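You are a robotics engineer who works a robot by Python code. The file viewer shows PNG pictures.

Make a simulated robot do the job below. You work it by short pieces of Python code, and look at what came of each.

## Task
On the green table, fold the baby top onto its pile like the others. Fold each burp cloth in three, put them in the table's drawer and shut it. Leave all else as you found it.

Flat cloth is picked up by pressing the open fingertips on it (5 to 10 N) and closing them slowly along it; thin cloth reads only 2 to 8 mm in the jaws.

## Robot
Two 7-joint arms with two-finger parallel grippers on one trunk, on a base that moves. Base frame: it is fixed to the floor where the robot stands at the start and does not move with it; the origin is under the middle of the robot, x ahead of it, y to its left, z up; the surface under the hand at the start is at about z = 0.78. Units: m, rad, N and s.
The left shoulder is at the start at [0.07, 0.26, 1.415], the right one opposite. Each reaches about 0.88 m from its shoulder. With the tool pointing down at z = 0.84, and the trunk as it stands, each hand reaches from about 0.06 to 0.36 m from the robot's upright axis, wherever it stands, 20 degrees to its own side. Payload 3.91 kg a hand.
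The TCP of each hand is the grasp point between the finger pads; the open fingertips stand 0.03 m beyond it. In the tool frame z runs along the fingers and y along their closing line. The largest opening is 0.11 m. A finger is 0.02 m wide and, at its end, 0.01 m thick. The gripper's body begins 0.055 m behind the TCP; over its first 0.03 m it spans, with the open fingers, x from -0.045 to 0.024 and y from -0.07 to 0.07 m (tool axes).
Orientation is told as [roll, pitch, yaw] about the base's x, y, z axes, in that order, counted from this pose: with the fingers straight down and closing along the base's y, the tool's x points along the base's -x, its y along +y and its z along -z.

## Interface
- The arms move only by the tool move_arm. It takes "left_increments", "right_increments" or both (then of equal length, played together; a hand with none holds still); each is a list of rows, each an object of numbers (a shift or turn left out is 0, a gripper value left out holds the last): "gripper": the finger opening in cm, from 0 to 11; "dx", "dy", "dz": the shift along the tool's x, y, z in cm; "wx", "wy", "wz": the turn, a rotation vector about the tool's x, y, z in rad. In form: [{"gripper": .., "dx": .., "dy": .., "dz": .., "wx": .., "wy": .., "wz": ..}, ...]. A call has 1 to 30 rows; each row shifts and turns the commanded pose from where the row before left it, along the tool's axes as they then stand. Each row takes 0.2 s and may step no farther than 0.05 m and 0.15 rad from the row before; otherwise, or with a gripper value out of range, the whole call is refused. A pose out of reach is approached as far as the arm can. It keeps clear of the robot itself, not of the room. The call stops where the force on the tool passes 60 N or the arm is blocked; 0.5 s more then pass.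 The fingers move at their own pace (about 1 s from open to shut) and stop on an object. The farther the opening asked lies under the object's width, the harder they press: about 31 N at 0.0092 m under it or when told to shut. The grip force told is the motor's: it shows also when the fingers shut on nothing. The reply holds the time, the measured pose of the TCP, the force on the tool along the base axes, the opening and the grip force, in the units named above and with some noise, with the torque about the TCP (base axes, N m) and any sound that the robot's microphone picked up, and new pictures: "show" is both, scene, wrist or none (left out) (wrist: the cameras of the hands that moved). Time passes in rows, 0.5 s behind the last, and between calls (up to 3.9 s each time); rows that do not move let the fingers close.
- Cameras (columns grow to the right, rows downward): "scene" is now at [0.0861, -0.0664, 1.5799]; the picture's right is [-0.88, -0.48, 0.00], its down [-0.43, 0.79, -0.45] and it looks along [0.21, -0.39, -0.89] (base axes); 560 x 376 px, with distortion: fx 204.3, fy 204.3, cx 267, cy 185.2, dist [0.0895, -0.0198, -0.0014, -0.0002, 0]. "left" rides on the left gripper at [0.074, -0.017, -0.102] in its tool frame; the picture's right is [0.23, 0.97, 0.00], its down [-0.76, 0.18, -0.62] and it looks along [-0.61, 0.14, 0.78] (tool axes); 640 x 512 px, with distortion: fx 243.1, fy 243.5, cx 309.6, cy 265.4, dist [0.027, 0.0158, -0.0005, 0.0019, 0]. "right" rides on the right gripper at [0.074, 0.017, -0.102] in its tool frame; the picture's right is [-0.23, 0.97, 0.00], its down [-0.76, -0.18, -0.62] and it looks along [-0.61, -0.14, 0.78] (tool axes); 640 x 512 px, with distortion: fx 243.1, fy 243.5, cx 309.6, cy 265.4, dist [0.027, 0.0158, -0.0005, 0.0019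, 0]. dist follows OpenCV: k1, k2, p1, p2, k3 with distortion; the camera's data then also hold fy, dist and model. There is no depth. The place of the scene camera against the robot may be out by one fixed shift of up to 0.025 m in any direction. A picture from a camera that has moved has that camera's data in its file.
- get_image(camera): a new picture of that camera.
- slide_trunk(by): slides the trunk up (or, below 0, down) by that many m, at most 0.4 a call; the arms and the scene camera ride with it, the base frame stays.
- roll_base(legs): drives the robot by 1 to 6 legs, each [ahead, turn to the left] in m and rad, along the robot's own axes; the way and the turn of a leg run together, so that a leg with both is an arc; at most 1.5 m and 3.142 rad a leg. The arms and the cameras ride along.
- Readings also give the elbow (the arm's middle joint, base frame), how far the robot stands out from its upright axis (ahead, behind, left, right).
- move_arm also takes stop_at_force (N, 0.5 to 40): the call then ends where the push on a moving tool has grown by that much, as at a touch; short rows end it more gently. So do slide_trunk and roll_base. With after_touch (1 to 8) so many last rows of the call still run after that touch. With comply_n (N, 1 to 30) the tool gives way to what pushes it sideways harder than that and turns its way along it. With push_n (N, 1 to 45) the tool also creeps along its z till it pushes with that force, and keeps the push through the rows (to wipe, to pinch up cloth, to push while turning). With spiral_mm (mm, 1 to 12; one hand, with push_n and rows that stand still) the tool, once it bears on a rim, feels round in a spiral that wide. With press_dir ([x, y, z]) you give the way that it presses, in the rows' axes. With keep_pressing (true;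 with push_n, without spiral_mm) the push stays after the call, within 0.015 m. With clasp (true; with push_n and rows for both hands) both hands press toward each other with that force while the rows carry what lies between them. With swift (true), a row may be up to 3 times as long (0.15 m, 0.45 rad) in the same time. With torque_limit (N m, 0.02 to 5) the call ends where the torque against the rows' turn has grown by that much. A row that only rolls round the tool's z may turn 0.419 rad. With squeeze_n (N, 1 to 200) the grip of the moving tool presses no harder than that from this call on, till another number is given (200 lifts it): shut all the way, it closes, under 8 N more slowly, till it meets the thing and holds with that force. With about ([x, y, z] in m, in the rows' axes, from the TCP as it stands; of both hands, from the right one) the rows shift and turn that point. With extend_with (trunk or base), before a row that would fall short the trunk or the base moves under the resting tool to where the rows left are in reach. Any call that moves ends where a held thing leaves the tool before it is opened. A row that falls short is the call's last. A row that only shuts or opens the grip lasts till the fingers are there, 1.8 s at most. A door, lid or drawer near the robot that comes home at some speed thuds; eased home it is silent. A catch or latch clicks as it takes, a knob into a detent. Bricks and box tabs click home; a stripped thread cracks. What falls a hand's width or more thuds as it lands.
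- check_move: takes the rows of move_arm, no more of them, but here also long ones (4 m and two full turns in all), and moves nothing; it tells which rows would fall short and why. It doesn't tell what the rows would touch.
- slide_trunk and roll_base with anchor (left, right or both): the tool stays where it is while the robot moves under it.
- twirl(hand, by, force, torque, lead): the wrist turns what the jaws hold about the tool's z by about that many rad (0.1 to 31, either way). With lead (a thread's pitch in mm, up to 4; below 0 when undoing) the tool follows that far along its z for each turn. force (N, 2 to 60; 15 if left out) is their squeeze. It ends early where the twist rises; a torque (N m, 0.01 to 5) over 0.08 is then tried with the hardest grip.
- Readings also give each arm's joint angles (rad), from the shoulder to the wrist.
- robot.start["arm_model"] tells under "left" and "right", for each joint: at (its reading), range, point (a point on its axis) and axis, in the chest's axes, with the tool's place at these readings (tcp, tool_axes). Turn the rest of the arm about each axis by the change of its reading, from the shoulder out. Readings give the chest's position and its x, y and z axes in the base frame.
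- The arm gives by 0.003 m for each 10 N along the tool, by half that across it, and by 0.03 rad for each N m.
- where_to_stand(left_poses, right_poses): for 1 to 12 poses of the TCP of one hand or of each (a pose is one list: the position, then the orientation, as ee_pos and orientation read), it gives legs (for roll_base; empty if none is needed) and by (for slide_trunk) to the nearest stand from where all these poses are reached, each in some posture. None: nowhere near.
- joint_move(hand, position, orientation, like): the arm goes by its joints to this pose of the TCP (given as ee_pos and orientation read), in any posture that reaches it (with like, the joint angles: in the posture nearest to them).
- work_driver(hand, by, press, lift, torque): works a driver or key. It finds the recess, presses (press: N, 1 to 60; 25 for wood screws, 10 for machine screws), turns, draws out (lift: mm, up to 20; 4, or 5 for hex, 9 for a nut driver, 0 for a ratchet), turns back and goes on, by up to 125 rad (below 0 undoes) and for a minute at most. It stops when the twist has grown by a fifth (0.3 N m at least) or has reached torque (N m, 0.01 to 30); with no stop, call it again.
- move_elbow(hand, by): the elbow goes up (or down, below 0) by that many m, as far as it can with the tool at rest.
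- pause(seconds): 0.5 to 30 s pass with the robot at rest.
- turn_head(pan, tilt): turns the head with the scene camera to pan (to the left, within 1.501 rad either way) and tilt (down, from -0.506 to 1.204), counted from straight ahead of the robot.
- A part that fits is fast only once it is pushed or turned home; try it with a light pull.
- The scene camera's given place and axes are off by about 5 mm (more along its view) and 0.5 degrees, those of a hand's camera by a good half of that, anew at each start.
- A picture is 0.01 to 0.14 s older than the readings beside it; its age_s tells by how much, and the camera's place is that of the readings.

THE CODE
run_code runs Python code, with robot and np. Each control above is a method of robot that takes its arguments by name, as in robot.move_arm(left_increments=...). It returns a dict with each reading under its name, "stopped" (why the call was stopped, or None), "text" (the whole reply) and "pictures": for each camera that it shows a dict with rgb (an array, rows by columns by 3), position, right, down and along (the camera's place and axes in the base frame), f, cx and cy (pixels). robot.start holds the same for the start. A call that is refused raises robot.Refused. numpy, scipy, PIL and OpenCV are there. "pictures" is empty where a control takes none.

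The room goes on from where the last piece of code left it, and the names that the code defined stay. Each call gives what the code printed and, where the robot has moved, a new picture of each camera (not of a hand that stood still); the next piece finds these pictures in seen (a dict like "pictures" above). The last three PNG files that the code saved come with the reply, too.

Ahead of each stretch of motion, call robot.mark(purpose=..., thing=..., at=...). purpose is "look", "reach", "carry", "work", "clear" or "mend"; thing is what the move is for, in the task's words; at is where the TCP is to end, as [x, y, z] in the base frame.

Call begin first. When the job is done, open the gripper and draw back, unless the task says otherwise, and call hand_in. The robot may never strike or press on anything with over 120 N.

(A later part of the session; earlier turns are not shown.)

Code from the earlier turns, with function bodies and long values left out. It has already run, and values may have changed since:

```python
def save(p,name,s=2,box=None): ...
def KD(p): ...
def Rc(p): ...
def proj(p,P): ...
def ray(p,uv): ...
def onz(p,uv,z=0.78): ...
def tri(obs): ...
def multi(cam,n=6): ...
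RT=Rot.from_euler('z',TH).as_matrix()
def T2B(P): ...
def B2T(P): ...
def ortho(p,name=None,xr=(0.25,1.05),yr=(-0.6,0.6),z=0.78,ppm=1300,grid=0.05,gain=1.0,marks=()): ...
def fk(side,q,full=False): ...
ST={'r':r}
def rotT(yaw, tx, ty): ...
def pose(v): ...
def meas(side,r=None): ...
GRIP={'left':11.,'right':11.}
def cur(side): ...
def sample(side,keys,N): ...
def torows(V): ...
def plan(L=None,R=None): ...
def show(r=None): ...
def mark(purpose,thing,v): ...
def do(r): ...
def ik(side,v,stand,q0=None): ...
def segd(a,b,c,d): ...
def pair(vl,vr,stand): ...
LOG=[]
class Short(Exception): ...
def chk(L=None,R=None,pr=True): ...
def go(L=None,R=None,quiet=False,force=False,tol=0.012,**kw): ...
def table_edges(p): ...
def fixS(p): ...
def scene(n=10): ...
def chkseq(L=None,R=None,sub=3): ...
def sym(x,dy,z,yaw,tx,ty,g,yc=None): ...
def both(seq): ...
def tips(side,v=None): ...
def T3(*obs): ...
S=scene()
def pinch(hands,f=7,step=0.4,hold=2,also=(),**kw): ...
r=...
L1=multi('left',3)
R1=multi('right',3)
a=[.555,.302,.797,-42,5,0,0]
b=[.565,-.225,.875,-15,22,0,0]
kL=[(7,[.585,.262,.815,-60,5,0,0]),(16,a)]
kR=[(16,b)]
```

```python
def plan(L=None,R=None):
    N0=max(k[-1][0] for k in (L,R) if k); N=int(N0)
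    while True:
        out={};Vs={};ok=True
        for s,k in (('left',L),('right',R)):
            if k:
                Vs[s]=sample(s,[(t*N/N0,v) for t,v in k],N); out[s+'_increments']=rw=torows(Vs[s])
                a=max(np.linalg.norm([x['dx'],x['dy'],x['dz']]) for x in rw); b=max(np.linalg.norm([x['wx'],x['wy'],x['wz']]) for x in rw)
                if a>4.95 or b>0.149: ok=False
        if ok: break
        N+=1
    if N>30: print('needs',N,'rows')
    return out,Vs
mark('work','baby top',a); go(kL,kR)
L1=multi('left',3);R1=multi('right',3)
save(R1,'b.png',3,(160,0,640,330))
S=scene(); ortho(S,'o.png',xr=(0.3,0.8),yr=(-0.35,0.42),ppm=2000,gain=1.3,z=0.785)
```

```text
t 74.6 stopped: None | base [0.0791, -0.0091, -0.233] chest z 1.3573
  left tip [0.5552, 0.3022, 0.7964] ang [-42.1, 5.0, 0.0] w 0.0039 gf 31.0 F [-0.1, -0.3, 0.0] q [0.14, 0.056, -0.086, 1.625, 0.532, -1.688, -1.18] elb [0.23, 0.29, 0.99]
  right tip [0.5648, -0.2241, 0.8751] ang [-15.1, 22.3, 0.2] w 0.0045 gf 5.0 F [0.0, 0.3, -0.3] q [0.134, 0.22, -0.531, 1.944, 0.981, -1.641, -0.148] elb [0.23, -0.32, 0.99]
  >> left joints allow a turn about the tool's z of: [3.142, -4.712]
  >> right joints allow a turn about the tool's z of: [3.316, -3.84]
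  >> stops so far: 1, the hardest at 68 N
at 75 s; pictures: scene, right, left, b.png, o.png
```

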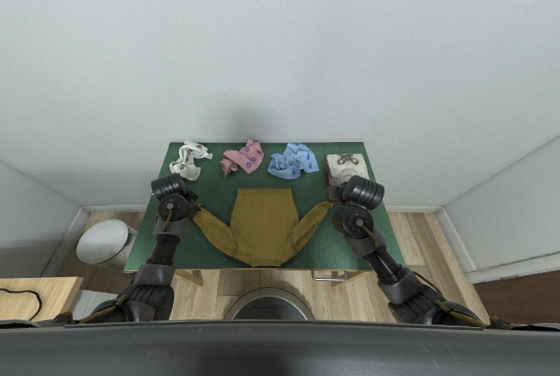

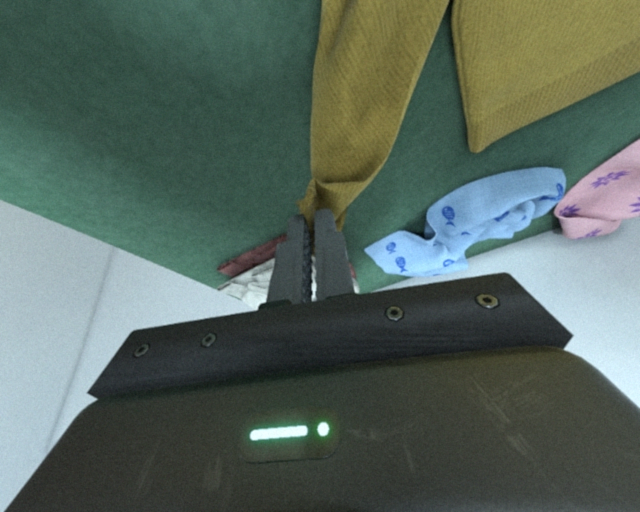

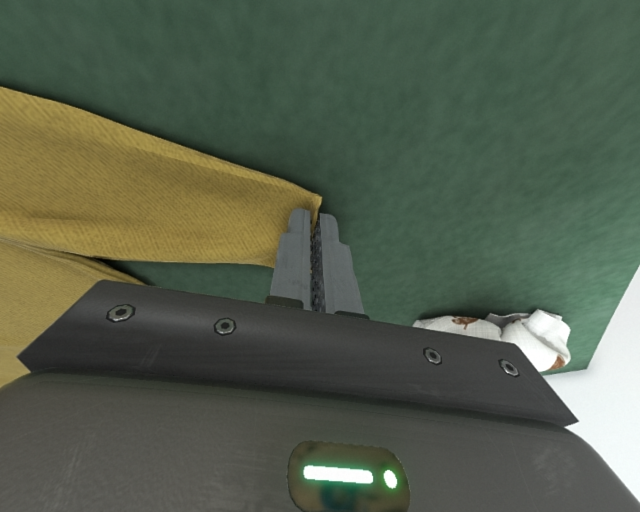

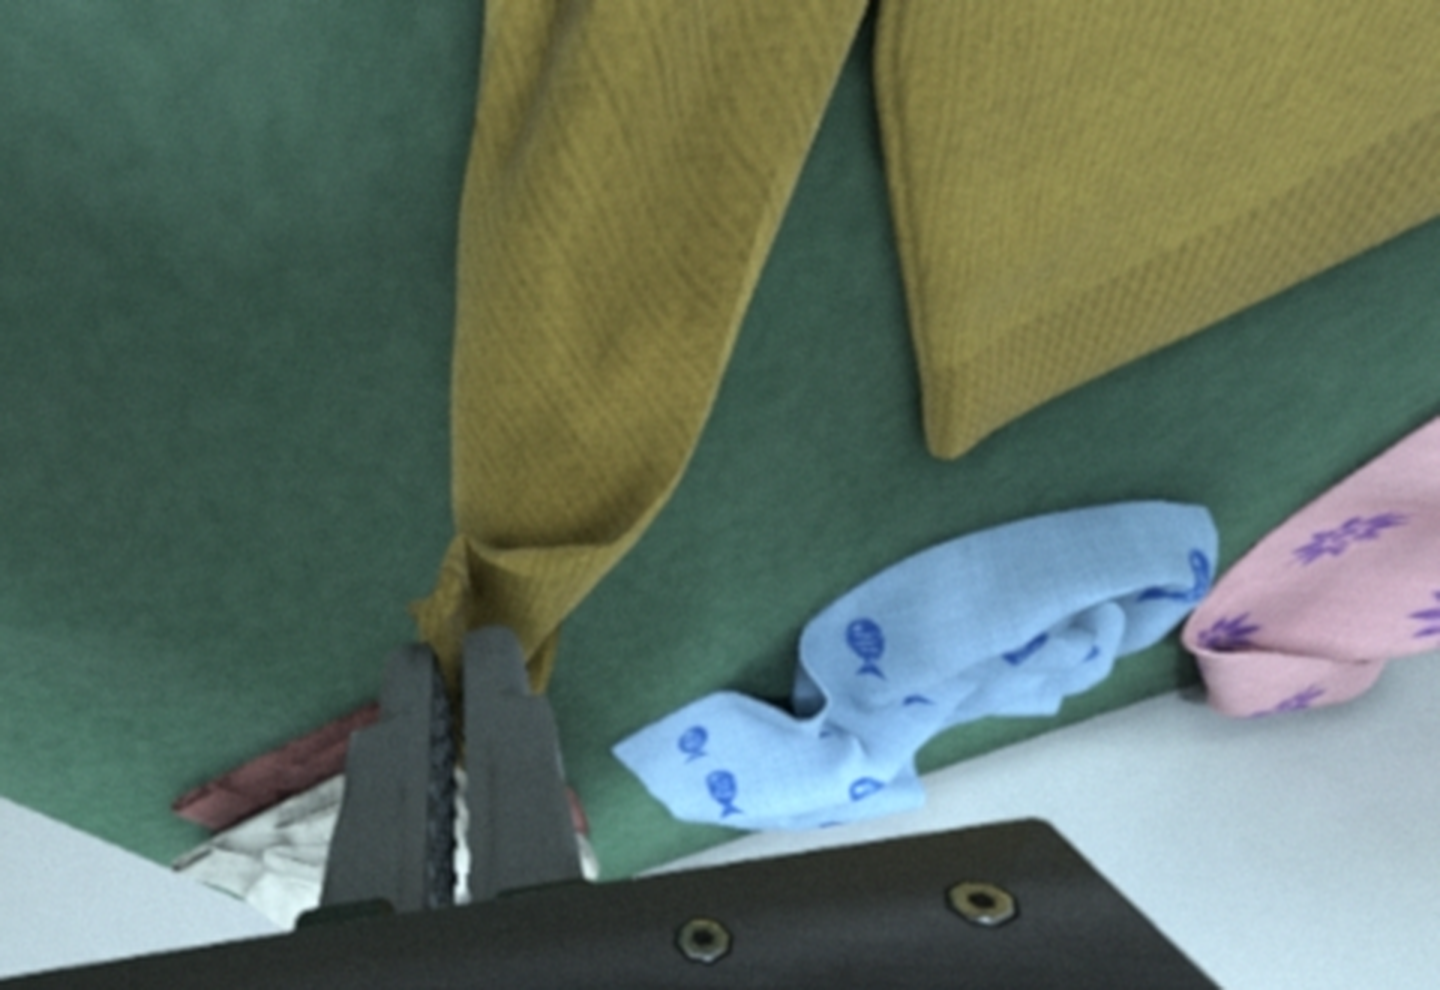

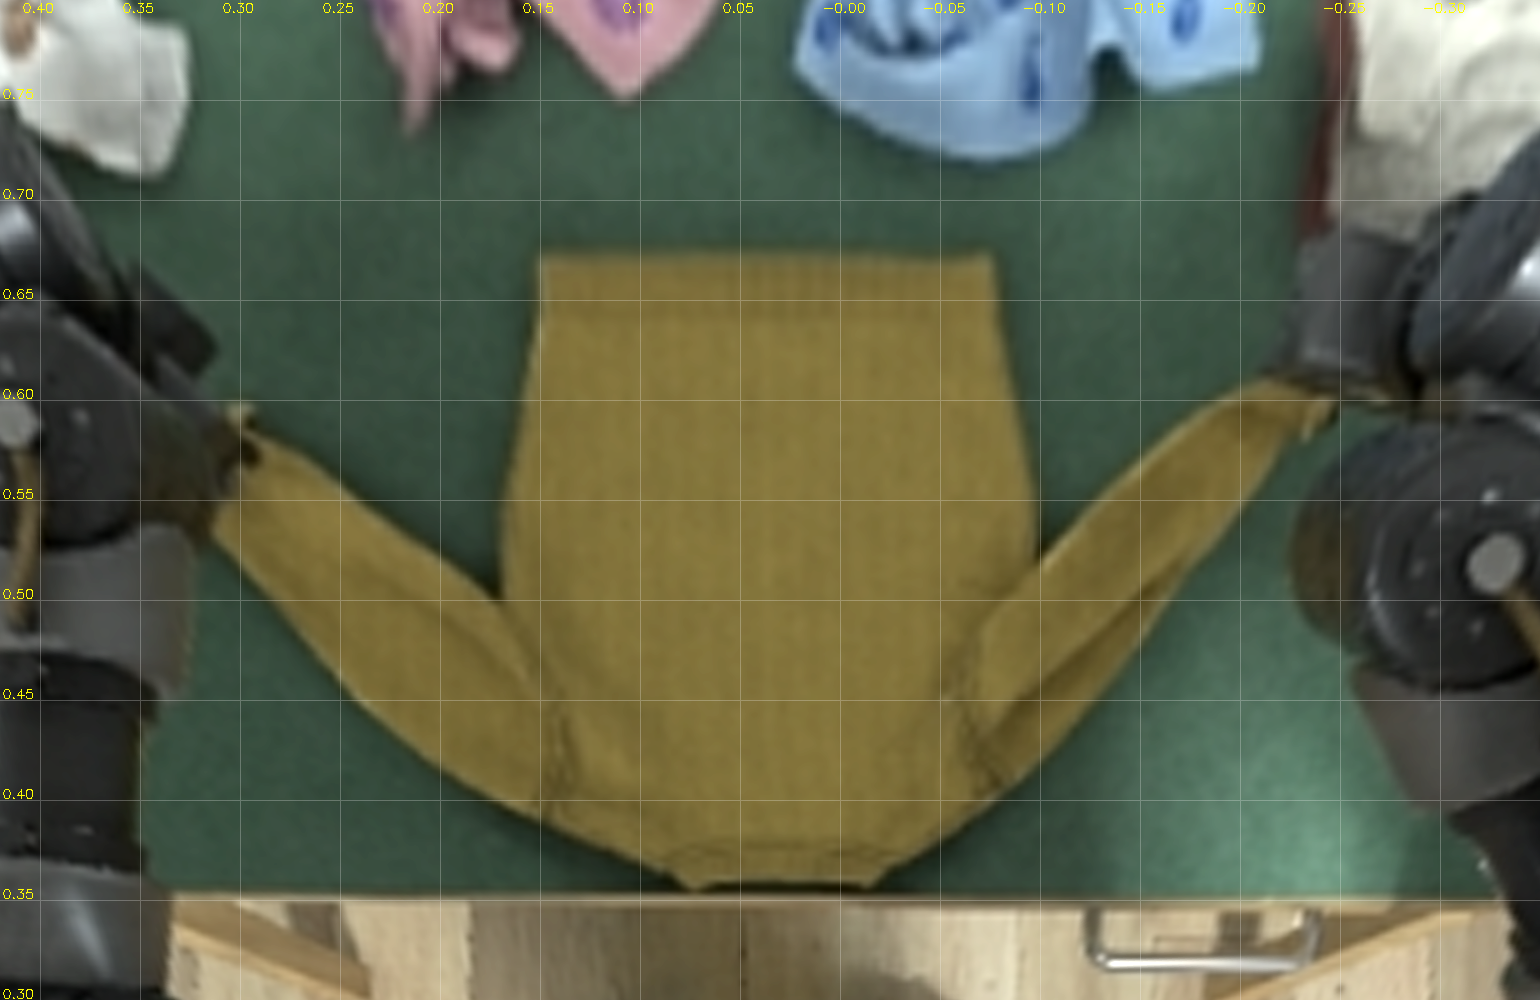

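```python
a=[.542,.316,.795,-38,5,0,0]; b=[.548,-.262,.796,-75,8,0,0]
go([(8,a)],[(12,b)],quiet=True)
a2=[.545,.32,.80,-38,5,0,3.2]; a3=[.55,.31,.86,-38,15,0,3.4]; b2=[.55,-.266,.80,-75,8,0,3.2]; b3=[.55,-.27,.86,-60,15,0,3.4]
mark('clear','baby top',a3); go([(3,a2),(8,a3)],[(3,b2),(8,b3)])
S=scene(); ortho(S,'o.png',xr=(0.3,0.8),yr=(-0.35,0.42),ppm=2000,gain=1.3,z=0.785)
```

```text
t 79.7 stopped: None | base [0.0791, -0.0091, -0.233] chest z 1.3572
  left tip [0.5491, 0.3103, 0.8603] ang [-37.5, 15.2, 0.1] w 0.0348 gf 0.0 F [-0.2, -0.1, 0.0] q [0.061, 0.12, -0.127, 1.916, 0.616, -1.726, -1.114] elb [0.2, 0.31, 0.98]
  right tip [0.5502, -0.2698, 0.8605] ang [-59.8, 15.1, 0.0] w 0.0347 gf 0.0 F [-0.2, 0.3, -0.1] q [0.155, 0.262, -0.459, 1.878, 1.108, -1.777, 0.436] elb [0.24, -0.34, 1.0]
  >> left joints allow a turn about the tool's z of: [2.443, -4.363]
  >> right joints allow a turn about the tool's z of: [2.618, -4.189]
  >> stops so far: 1, the hardest at 68 N
at 80 s; pictures: scene, right, left, o.png
```

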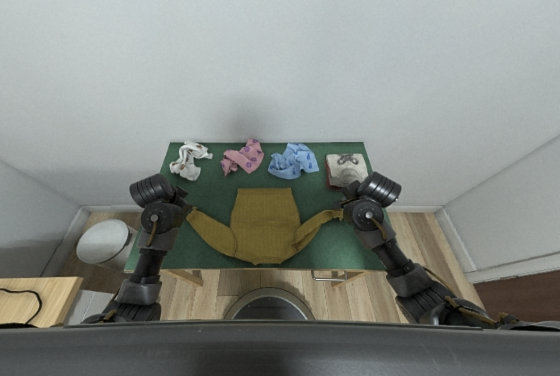

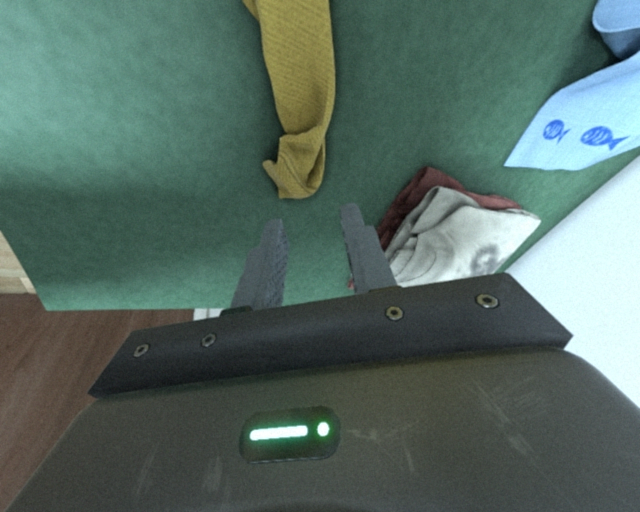

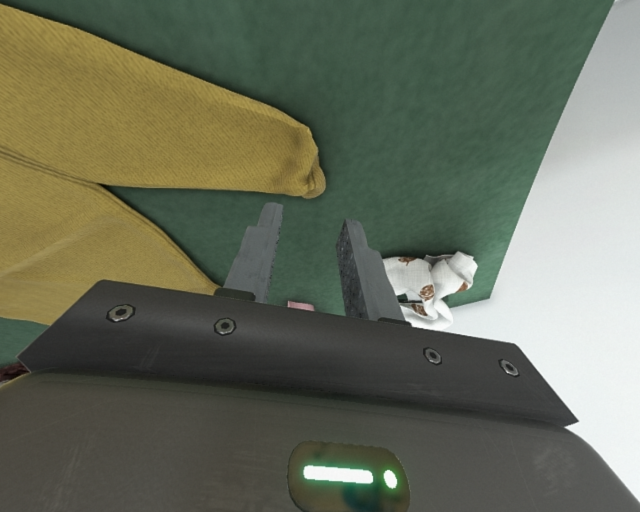

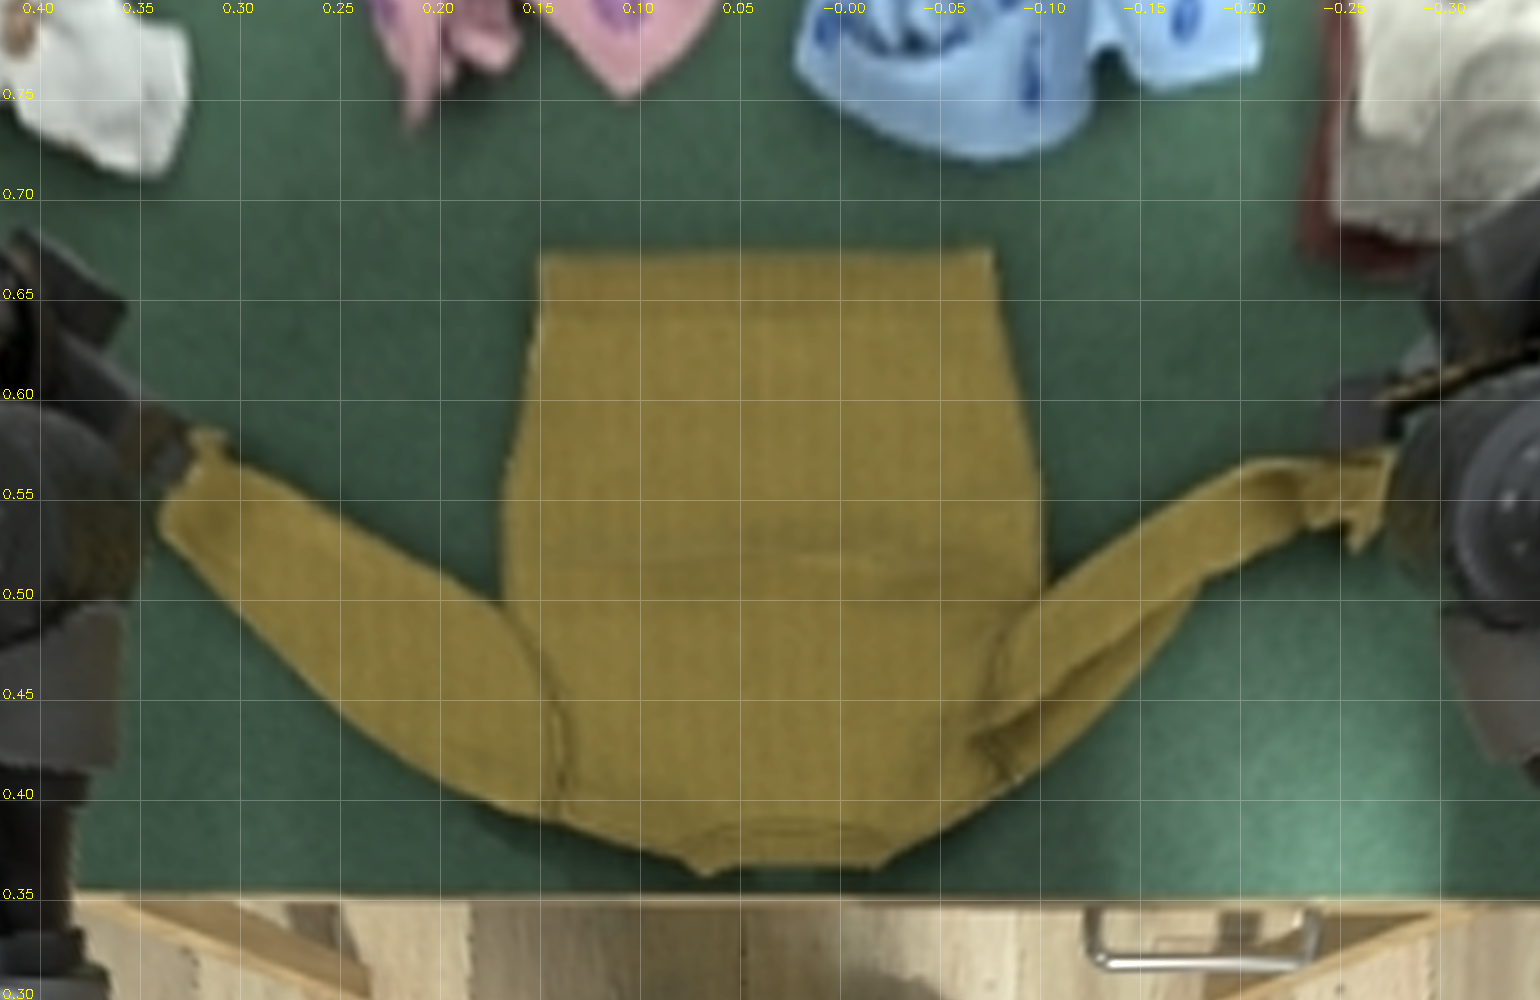

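```python
L1=multi('left',3);R1=multi('right',3)
save(L1,'a.png',6,(200,80,380,230)); save(R1,'b.png',6,(220,90,380,230))
b=[.413,.005,.80,8,0,0,10.5]
kR=[(8,[.48,-.12,.86,-22,14,0,7]),(13,[.42,-.01,.825,3,3,0,10]),(16,b)]
if chk(None,kR):
    mark('mend','baby top',b); go(None,kR)
```

```text
CHECK: every row is in reach
t 83.3 stopped: None | base [0.0791, -0.0091, -0.233] chest z 1.3575
  left tip [0.5495, 0.31, 0.8601] ang [-37.5, 15.2, 0.1] w 0.0348 gf 0.0 F [0.0, -0.1, -0.2] q [0.061, 0.119, -0.126, 1.915, 0.614, -1.723, -1.117] elb [0.2, 0.31, 0.98]
  right tip [0.414, 0.0056, 0.7988] ang [7.7, 0.0, 0.0] w 0.1044 gf 0.1 F [0.2, 0.1, -0.1] q [0.157, 0.005, -1.031, 1.688, 0.62, -1.808, 0.284] elb [0.23, -0.23, 0.99]
  >> right joints allow a turn about the tool's z of: [3.142, -3.316]
  >> stops so far: 1, the hardest at 68 N
at 83 s; pictures: scene, right, a.png, b.png
```

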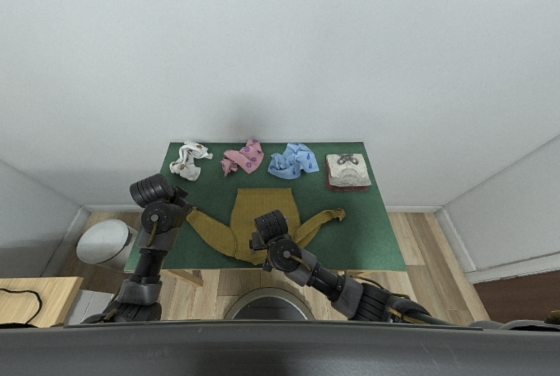

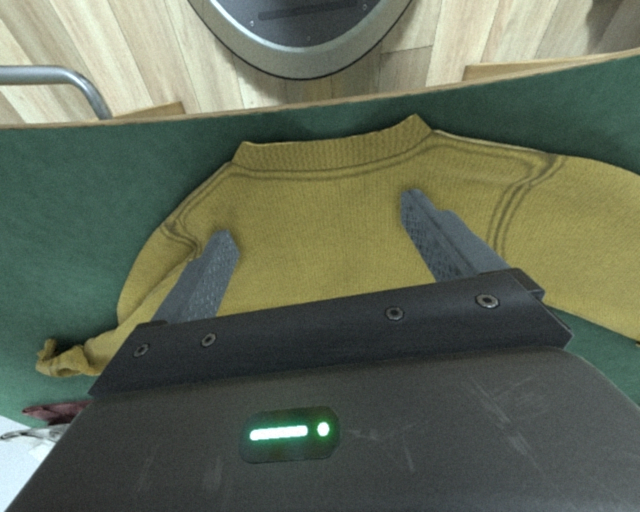

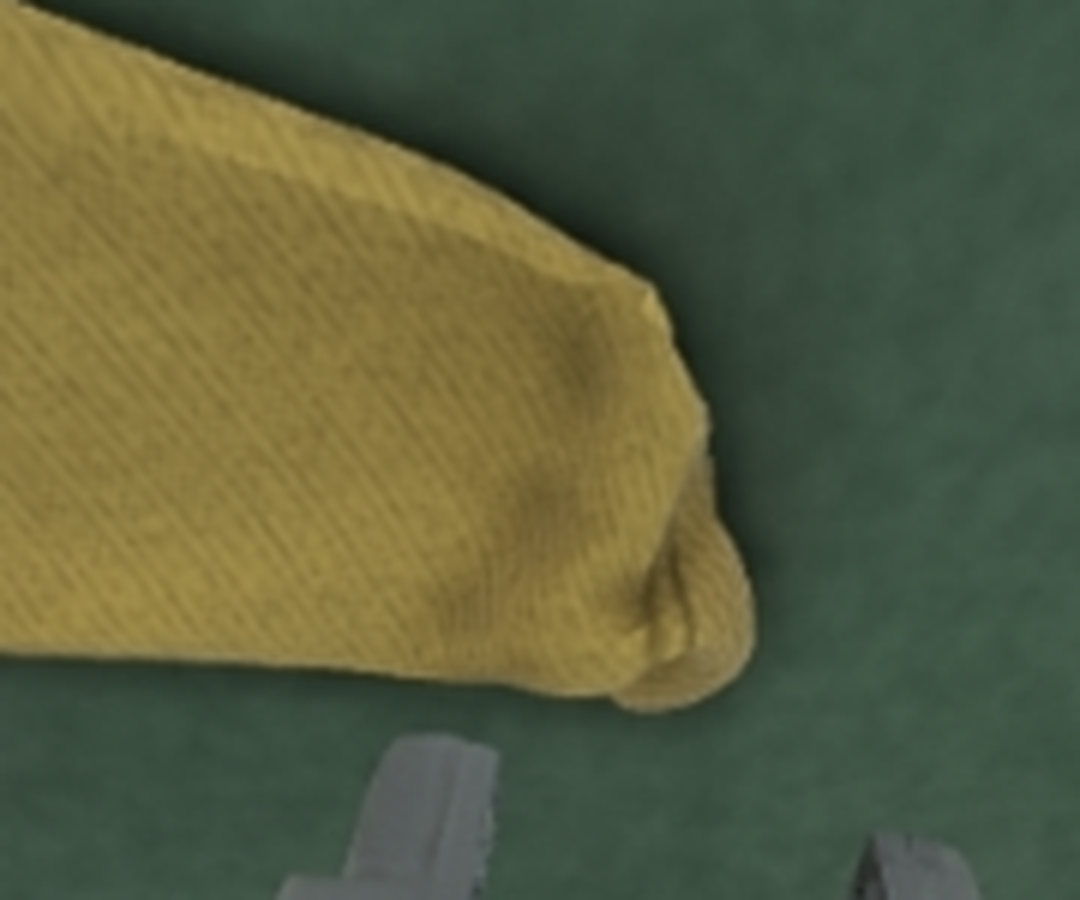

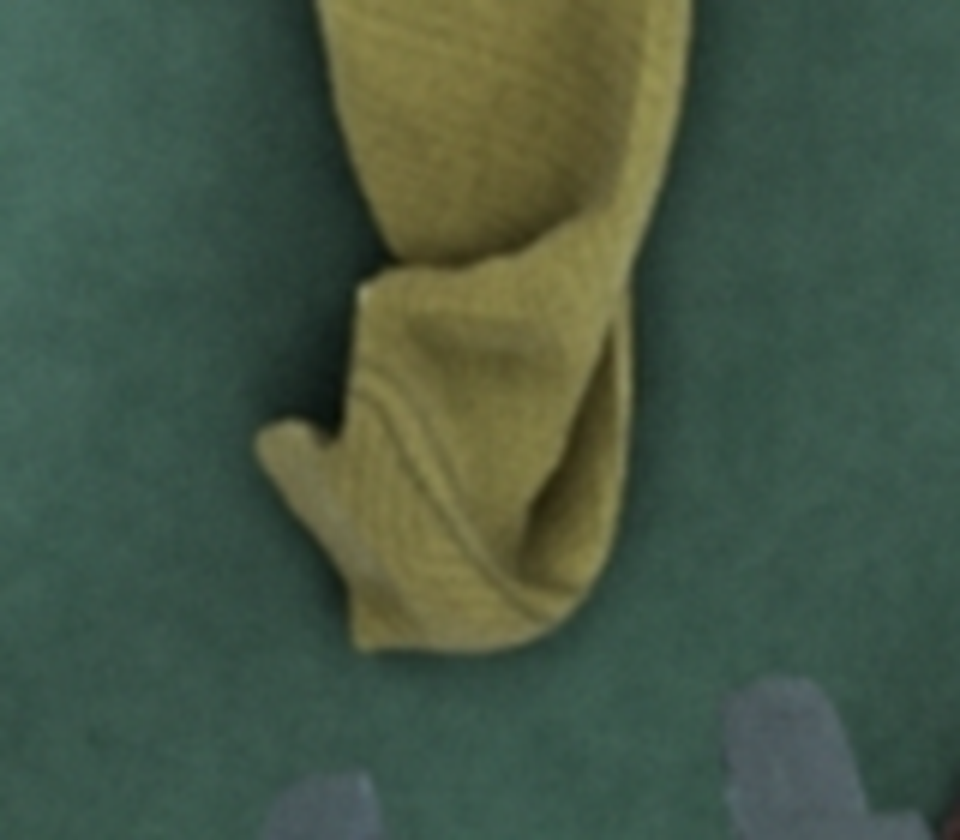

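```python
go(None,[(3,[.413,.005,.785,8,0,0,10.5])],quiet=True)
mark('mend','baby top',[.383,.005,.784,8,0,0])
go(None,[(2,[.413,.005,.785]),(9,[.383,.005,.785])],push_n=3)
go(None,[(3,[.383,.0,.81,8,4,0]),(12,[.47,-.22,.87,20,22,0,3.6])])
S=scene(); ortho(S,'o.png',xr=(0.3,0.8),yr=(-0.35,0.42),ppm=2000,gain=1.3,z=0.785)
```

```text
t 86.5 stopped: None | base [0.0791, -0.0091, -0.233] chest z 1.3575
  left tip [0.5495, 0.3101, 0.8599] ang [-37.5, 15.2, 0.0] w 0.0348 gf 0.1 F [-0.1, -0.3, 0.1] q [0.061, 0.117, -0.126, 1.915, 0.614, -1.723, -1.117] elb [0.2, 0.31, 0.98]
  right tip [0.3831, 0.0049, 0.7827] ang [8.3, 0.1, 0.0] w 0.1044 gf 0.1 F [1.4, -0.3, 3.1] q [0.108, 0.037, -1.087, 1.709, 0.623, -1.763, 0.325] elb [0.21, -0.24, 0.98]
  >> right joints allow a turn about the tool's z of: [3.142, -3.84]
  >> stops so far: 1, the hardest at 68 N
t 89.4 stopped: None | base [0.0791, -0.0091, -0.233] chest z 1.3578
  left tip [0.5495, 0.3097, 0.8599] ang [-37.5, 15.2, 0.0] w 0.0348 gf 0.0 F [-0.2, -0.3, -0.1] q [0.061, 0.117, -0.126, 1.915, 0.614, -1.723, -1.117] elb [0.2, 0.31, 0.98]
  right tip [0.4681, -0.2215, 0.8693] ang [19.6, 21.7, -0.0] w 0.0359 gf 0.0 F [0.0, 0.3, -0.2] q [-0.009, 0.471, -0.784, 2.199, 0.859, -1.611, -0.314] elb [0.17, -0.4, 1.01]
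  >> right joints allow a turn about the tool's z of: [3.316, -2.793]
  >> stops so far: 1, the hardest at 68 N
at 89 s; pictures: scene, right, o.png
```

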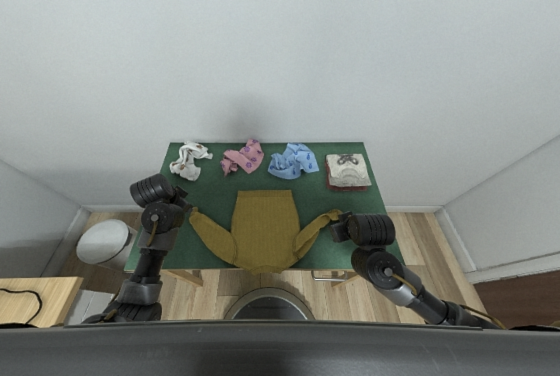

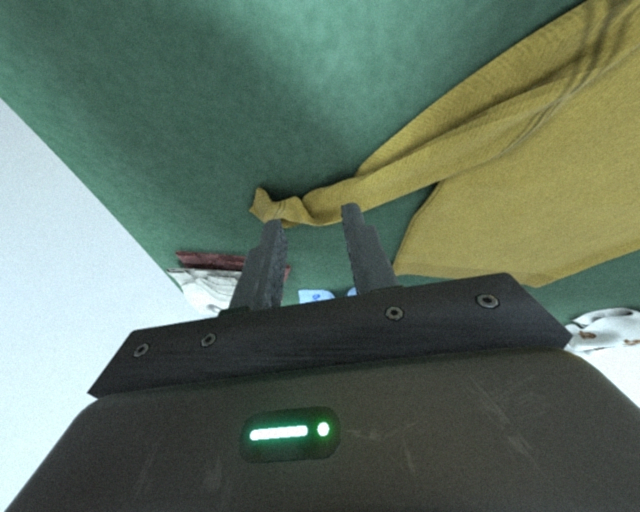

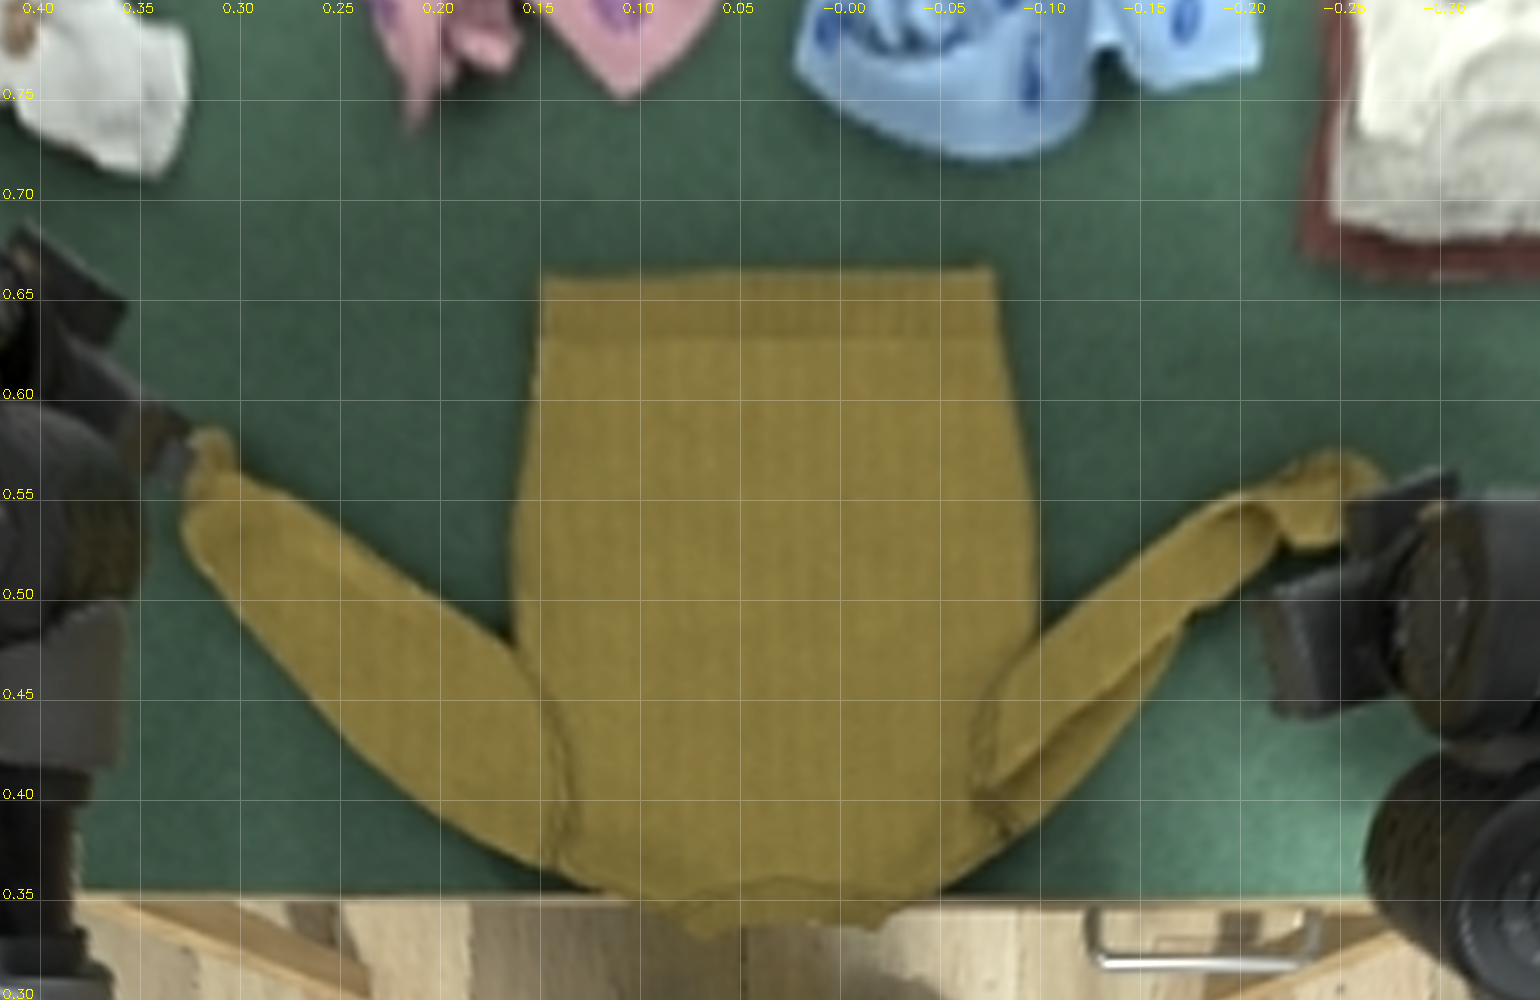

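```python
R1=multi('right',5); save(R1,'b.png',4,(230,0,640,290))
L1=multi('left',3); ortho(L1,'ol.png',xr=(0.36,0.68),yr=(0.05,0.40),ppm=3000,z=0.787,grid=0.02,marks=tips('left'))
ortho(R1,'or.png',xr=(0.33,0.68),yr=(-0.33,0.0),ppm=3000,z=0.79,grid=0.02,gain=1.3)
```

```text
at 89 s; pictures: b.png, ol.png, or.png
```

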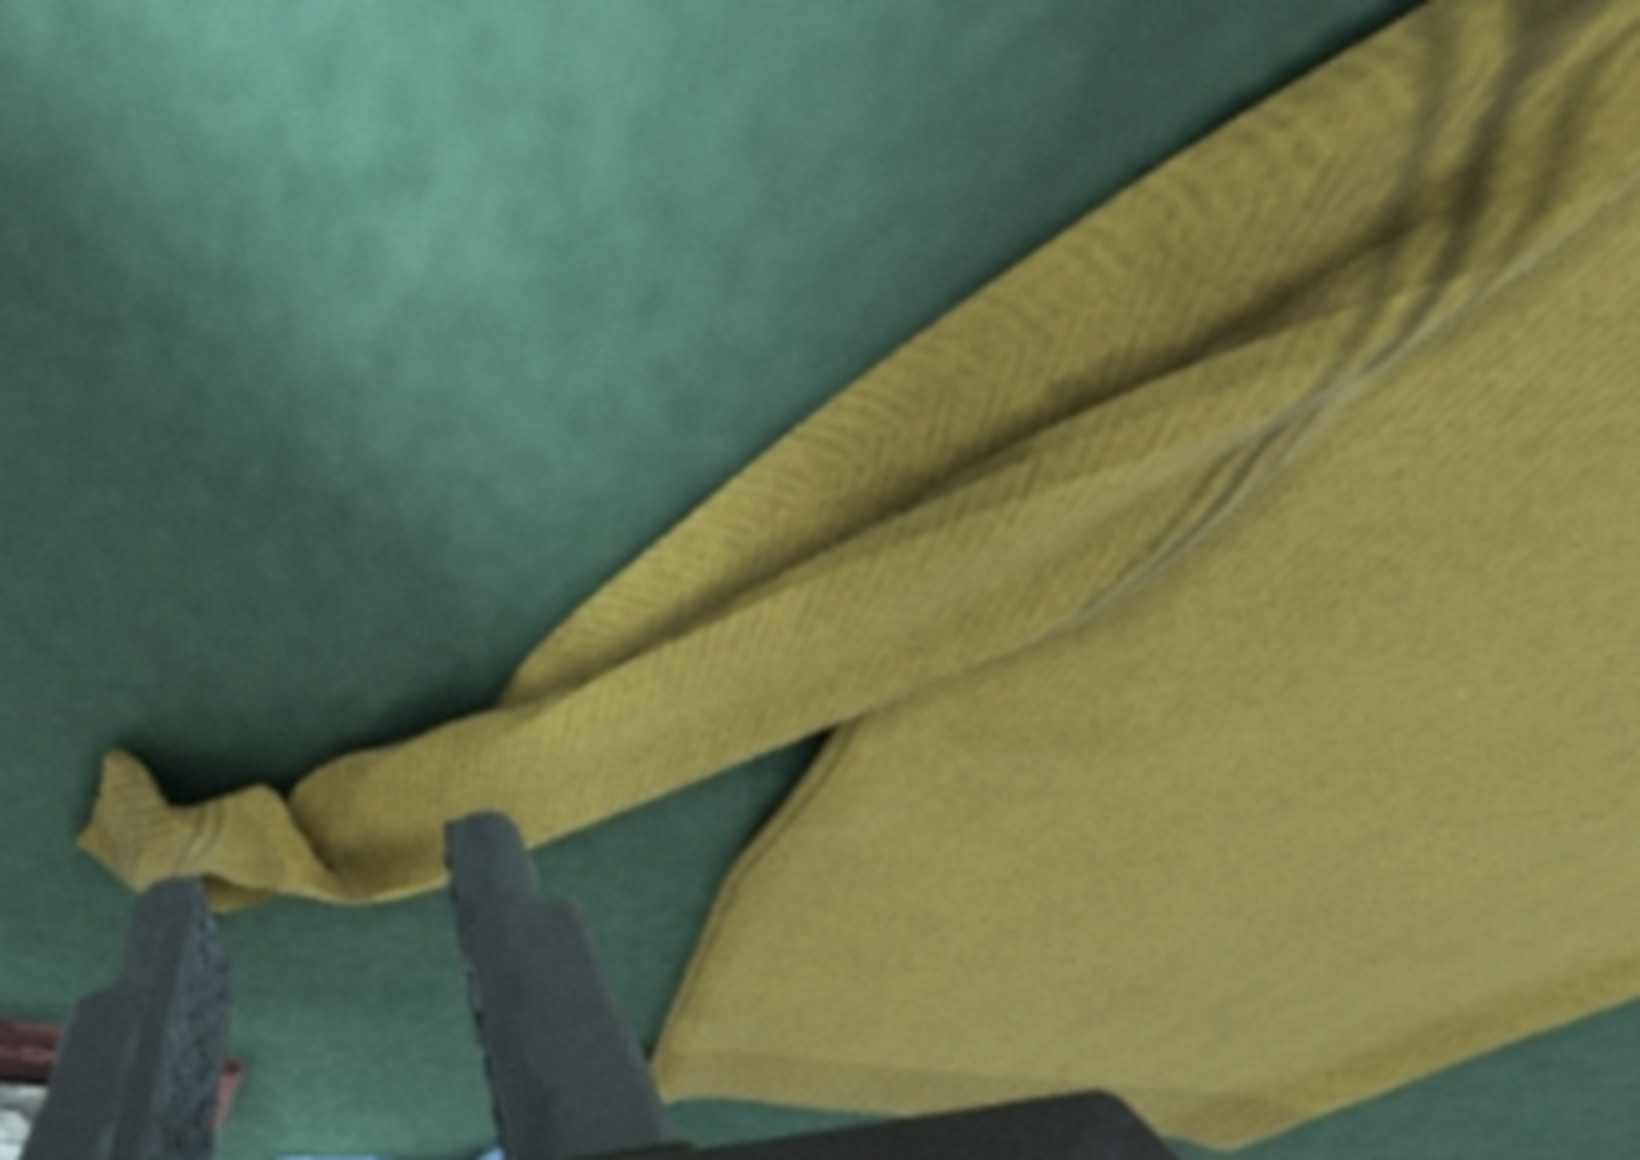

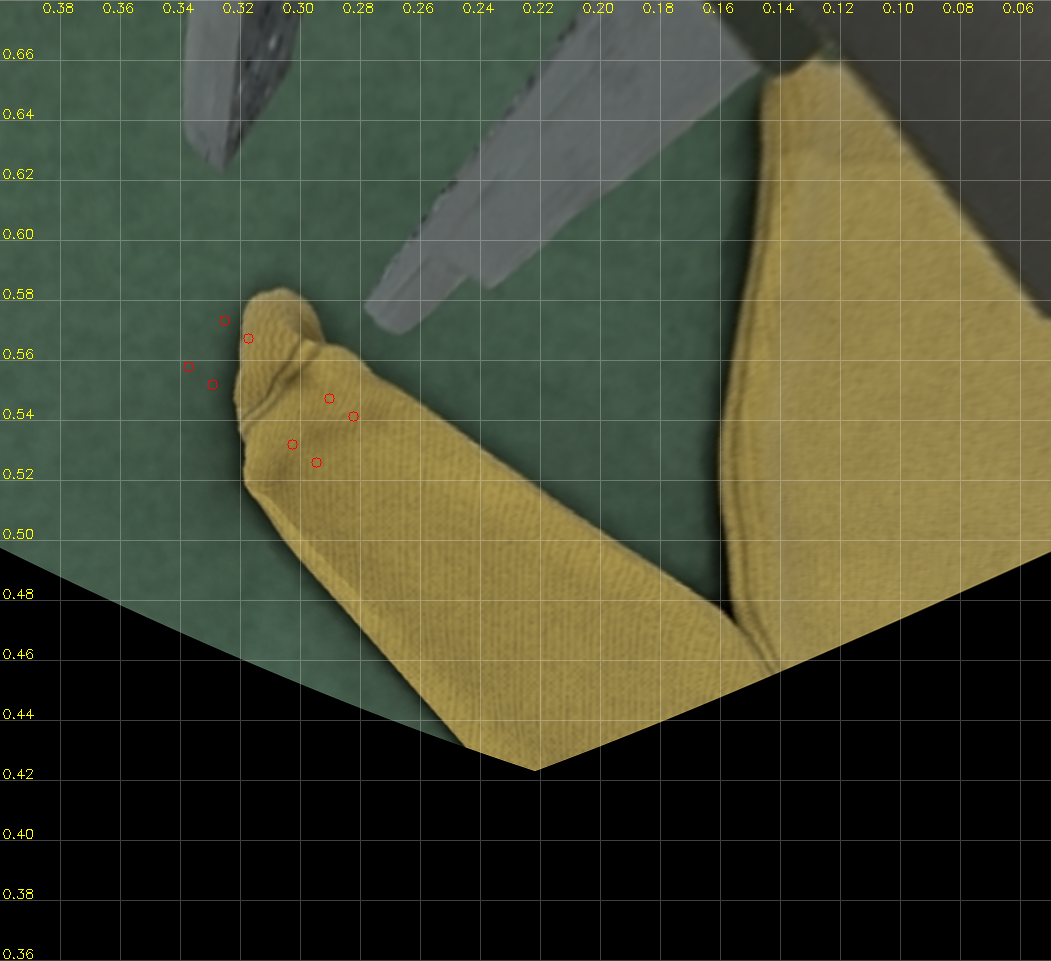

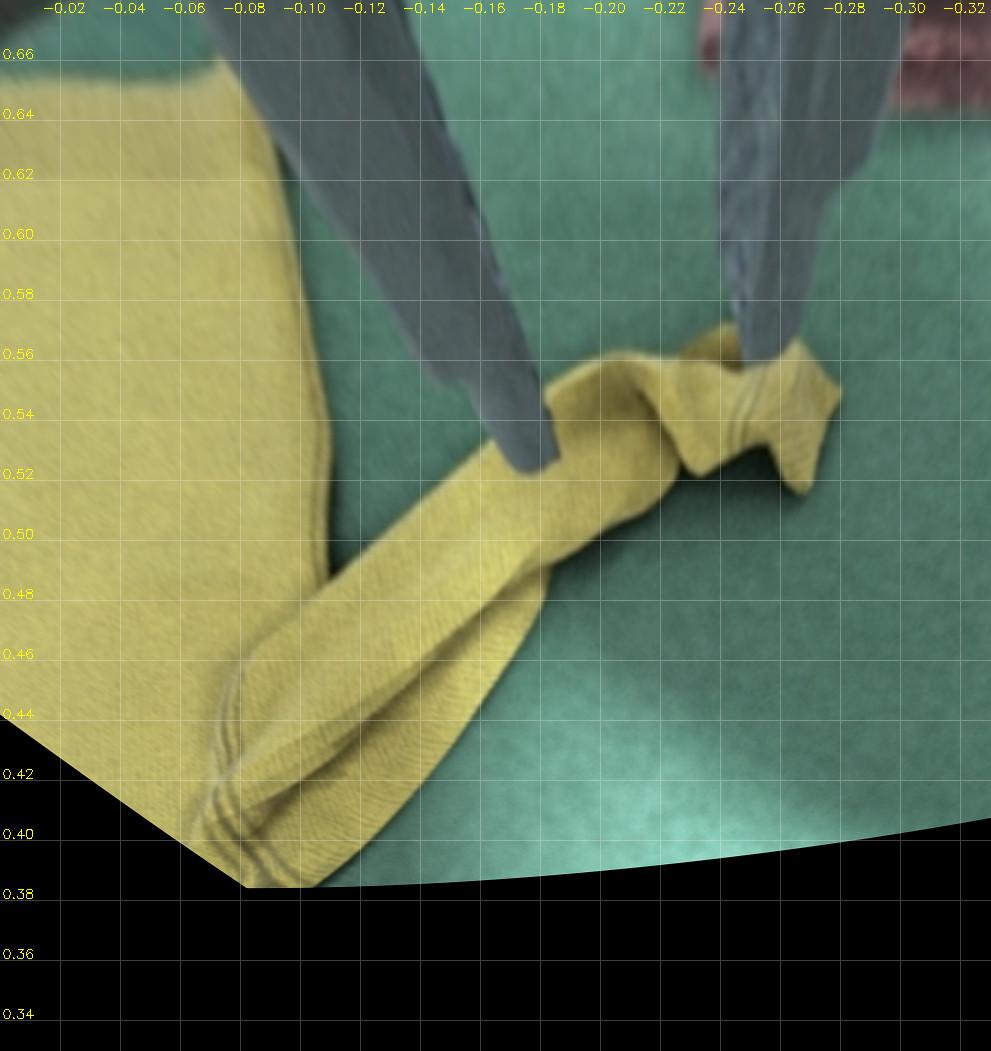

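```python
def pinch(hands,f=6,step=0.4,hold=2,keep={},**kw):
    # keep: {hand: table-frame direction of the finger that is to stay where it is}
    n=int(np.ceil((max(GRIP[s] for s in hands)-1.35)/step)); out={}
    for s in hands:
        g=GRIP[s]; gs=[g]*hold+[round(g+(1.35-g)*(i+1)/n,2) for i in range(n)]+[0,0]
        sg=0
        if s in keep: sg=np.sign((RT.T@meas(s)[1])[:2,1]@np.array(keep[s],float))
        eff=[g]+[max(x,0.45) for x in gs]
        out[s+'_increments']=[dict(gripper=x,dy=float(sg*(eff[i]-eff[i+1])/2)) for i,x in enumerate(gs)]
    r=robot.move_arm(**out,push_n=f,**kw); LOG.append(r['text'])
    for s in hands: GRIP[s]=0.
    return do(r)
def show(r=None):
    r=r or ST['r']
    print('t',r['clock'],'stopped:',r['stopped'],'| base',r['robot x, y, heading'],'chest z',r['chest position'][2])
    for s in('left','right'):
        c=cur(s); print(' ',s,'tip',c[:3].round(3).tolist(),'ang',c[3:6].round(0).tolist(),'w',r[s+'_width'],'gf',r[s+'_grasp_force'],'F',B2T(r[s+'_ft_force']).round(1).tolist(),'q',np.round(r[s+'_joint angles'],2).tolist(),'elb',B2T(r[s+'_elbow']).round(2).tolist())
    known=('clock','left_','right_','trunk travel','robot x','stands out','chest ','head pan','left joints allow','right joints allow','stops so far: 1,')
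    for l in r['text'].split('\n'):
        if l.strip() and not l.startswith(known): print('  >>',l)
a=[.529,.288,.785,-45,0,0,3.4]
mark('reach','baby top',a)
go([(6,[.529,.288,.805,-45,1,0,3.4]),(9,a)],[(9,[.52,-.33,.87,35,18,0,3.4])],quiet=True)
mark('work','baby top',a); pinch(['left'],keep={'left':(-1,-1)})
```

```text
t 94.6 stopped: None | base [0.0791, -0.0091, -0.233] chest z 1.3573
  left tip [0.519, 0.279, 0.783] ang [-45.0, 0.0, 0.0] w 0.0048 gf 4.6 F [0.5, 1.3, 7.2] q [0.09, 0.08, -0.18, 1.65, 0.53, -1.74, -1.14] elb [0.22, 0.29, 0.98]
  right tip [0.52, -0.33, 0.87] ang [35.0, 18.0, 0.0] w 0.0329 gf 0.0 F [0.4, -0.1, -0.2] q [0.01, 0.21, -0.16, 2.0, 1.02, -1.75, -1.41] elb [0.19, -0.33, 0.99]
at 95 s; pictures: scene, right, left
```

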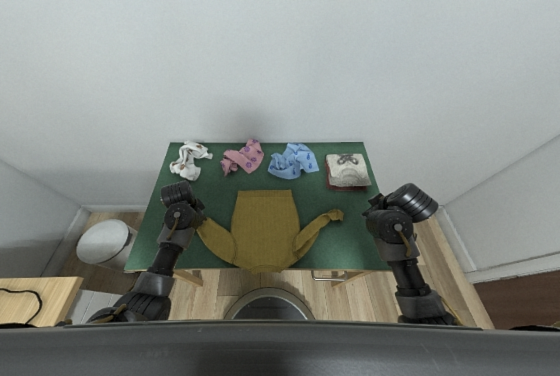

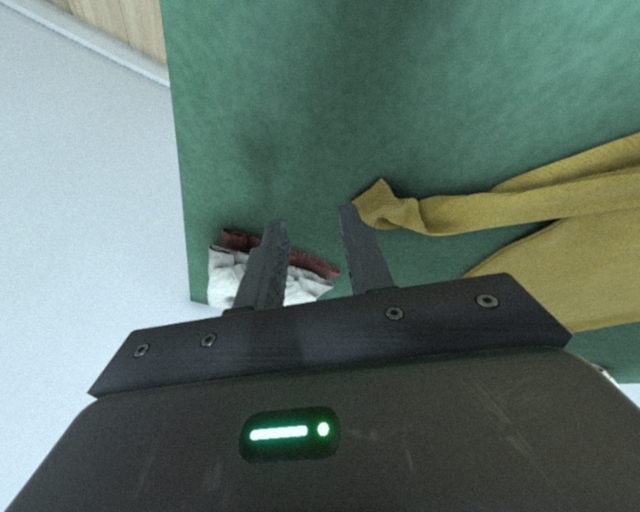

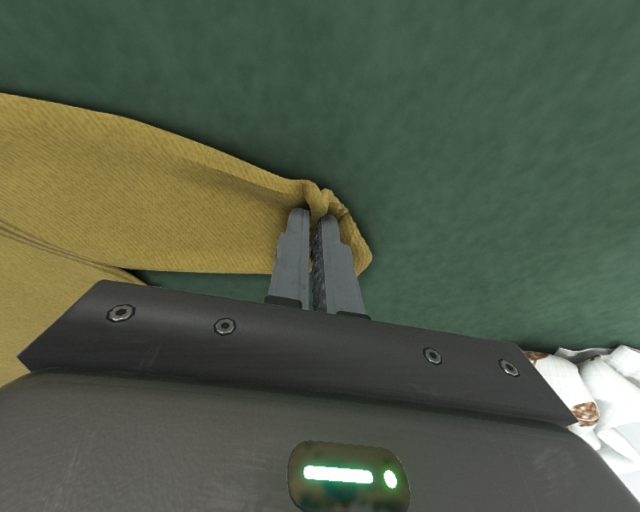

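```python
a=[.513,-.062,.805,35,8,0,0]
kL=[(4,[.518,.25,.84,-38,8,0,0]),(10,[.515,.115,.905,-5,22,0,0]),(16,[.513,-.02,.86,25,15,0,0]),(20,a)]
mark('work','baby top',a); go(kL,None)
S=scene(); ortho(S,'o.png',xr=(0.3,0.8),yr=(-0.3,0.3),ppm=2000,gain=1.3,z=0.785)
L1=multi('left',3);R1=multi('right',3)
```

```text
Traceback (most recent call last):
  File "code30", line 3, in <module>
    mark('work','baby top',a); go(kL,None)
                               ~~^^^^^^^^^
  File "code9", line 11, in go
    if 'fall short:' in t: raise Short('not run: '+t)
                           ^^^^^^^^^^^^^^^^^^^^^^^^^^
Short: not run: left hand would fall short: row 6, 7, 8, 9, 10, 11, 12, 13, 14, 15, 16, 17, 18 (row 6: the arm would meet the robot's body; short by 0.019 m and 0.07 rad; another posture of the arm reaches the last pose; with extend_with the robot looks for a place from which the rows are in reach)
at 95 s; pictures: scene
```

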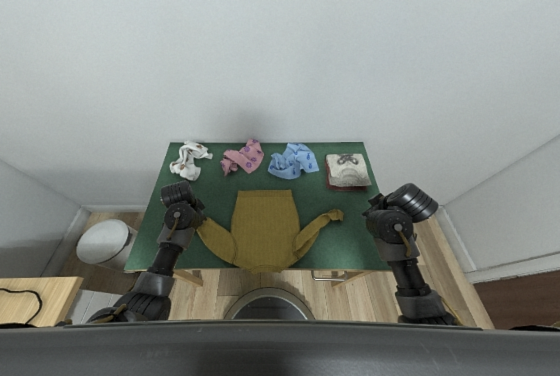

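```python
a=[.513,-.062,.805,25,12,-15,0]
kL=[(4,[.518,.25,.84,-40,17,-3,0]),(10,[.515,.115,.905,-15,32,-12,0]),(16,[.513,-.02,.86,15,22,-17,0]),(20,a)]
if chk(kL):
    mark('work','baby top',a); go(kL,None)
    S=scene(); ortho(S,'o.png',xr=(0.3,0.8),yr=(-0.3,0.3),ppm=2000,gain=1.3,z=0.785)
    L1=multi('left',3);R1=multi('right',3)
```

```text
CHECK: left hand would fall short: row 19 (row 19: the arm would meet the robot's body; short by 0.019 m and 0.07 rad; another posture of the arm reaches the last pose; with extend_with the robot looks for a place from which the rows are in reach)
at 95 s; pictures: scene
```

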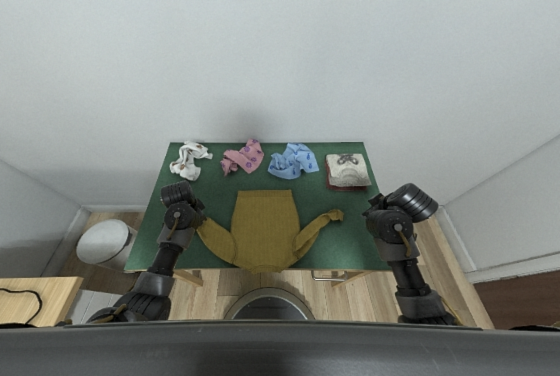

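```python
for yaw,tx,ty in [(25,15,-22),(15,12,-22),(25,8,-20),(15,18,-25),(5,15,-25)]:
    a=[.513,-.062,.805,yaw,tx,ty,0]
    kL=[(4,[.518,.25,.84,-40,17,-3,0]),(10,[.515,.115,.905,-15,32,-12,0]),(16,[.513,-.02,.86,yaw-10,22,ty,0]),(20,a)]
    if chk(kL): break
else: raise Short('none')
print(a)
mark('work','baby top',a); go(kL,None)
S=scene(); ortho(S,'o.png',xr=(0.3,0.8),yr=(-0.3,0.3),ppm=2000,gain=1.3,z=0.785)
L1=multi('left',3);R1=multi('right',3)
```

```text
CHECK: left hand would fall short: row 16 (row 16: the arm would meet the robot's body; short by 0.008 m and 0.035 rad; another posture of the arm reaches the last pose; with extend_with the robot looks for a place from which the rows are in reach)
CHECK: left hand would fall short: row 17 (row 17: the arm would meet the robot's body; short by 0.02 m and 0.087 rad; another posture of the arm reaches the last pose; with extend_with the robot looks for a place from which the rows are in reach)
CHECK: left hand would fall short: row 17 (row 17: the arm would meet the robot's body; short by 0.009 m and 0.035 rad; another posture of the arm reaches the last pose; with extend_with the robot looks for a place from which the rows are in reach)
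CHECK: left hand would fall short: row 14 (row 14: the arm would meet the robot's body; short by 0.009 m and 0.035 rad; another posture of the arm reaches the last pose; with extend_with the robot looks for a place from which the rows are in reach)
CHECK: left hand would fall short: row 15 (row 15: the arm would meet the robot's body; short by 0.022 m and 0.07 rad; another posture of the arm reaches the last pose; with extend_with the robot looks for a place from which the rows are in reach)
Traceback (most recent call last):
  File "code32", line 5, in <module>
    else: raise Short('none')
          ^^^^^^^^^^^^^^^^^^^
Short: none
at 95 s; pictures: scene
```

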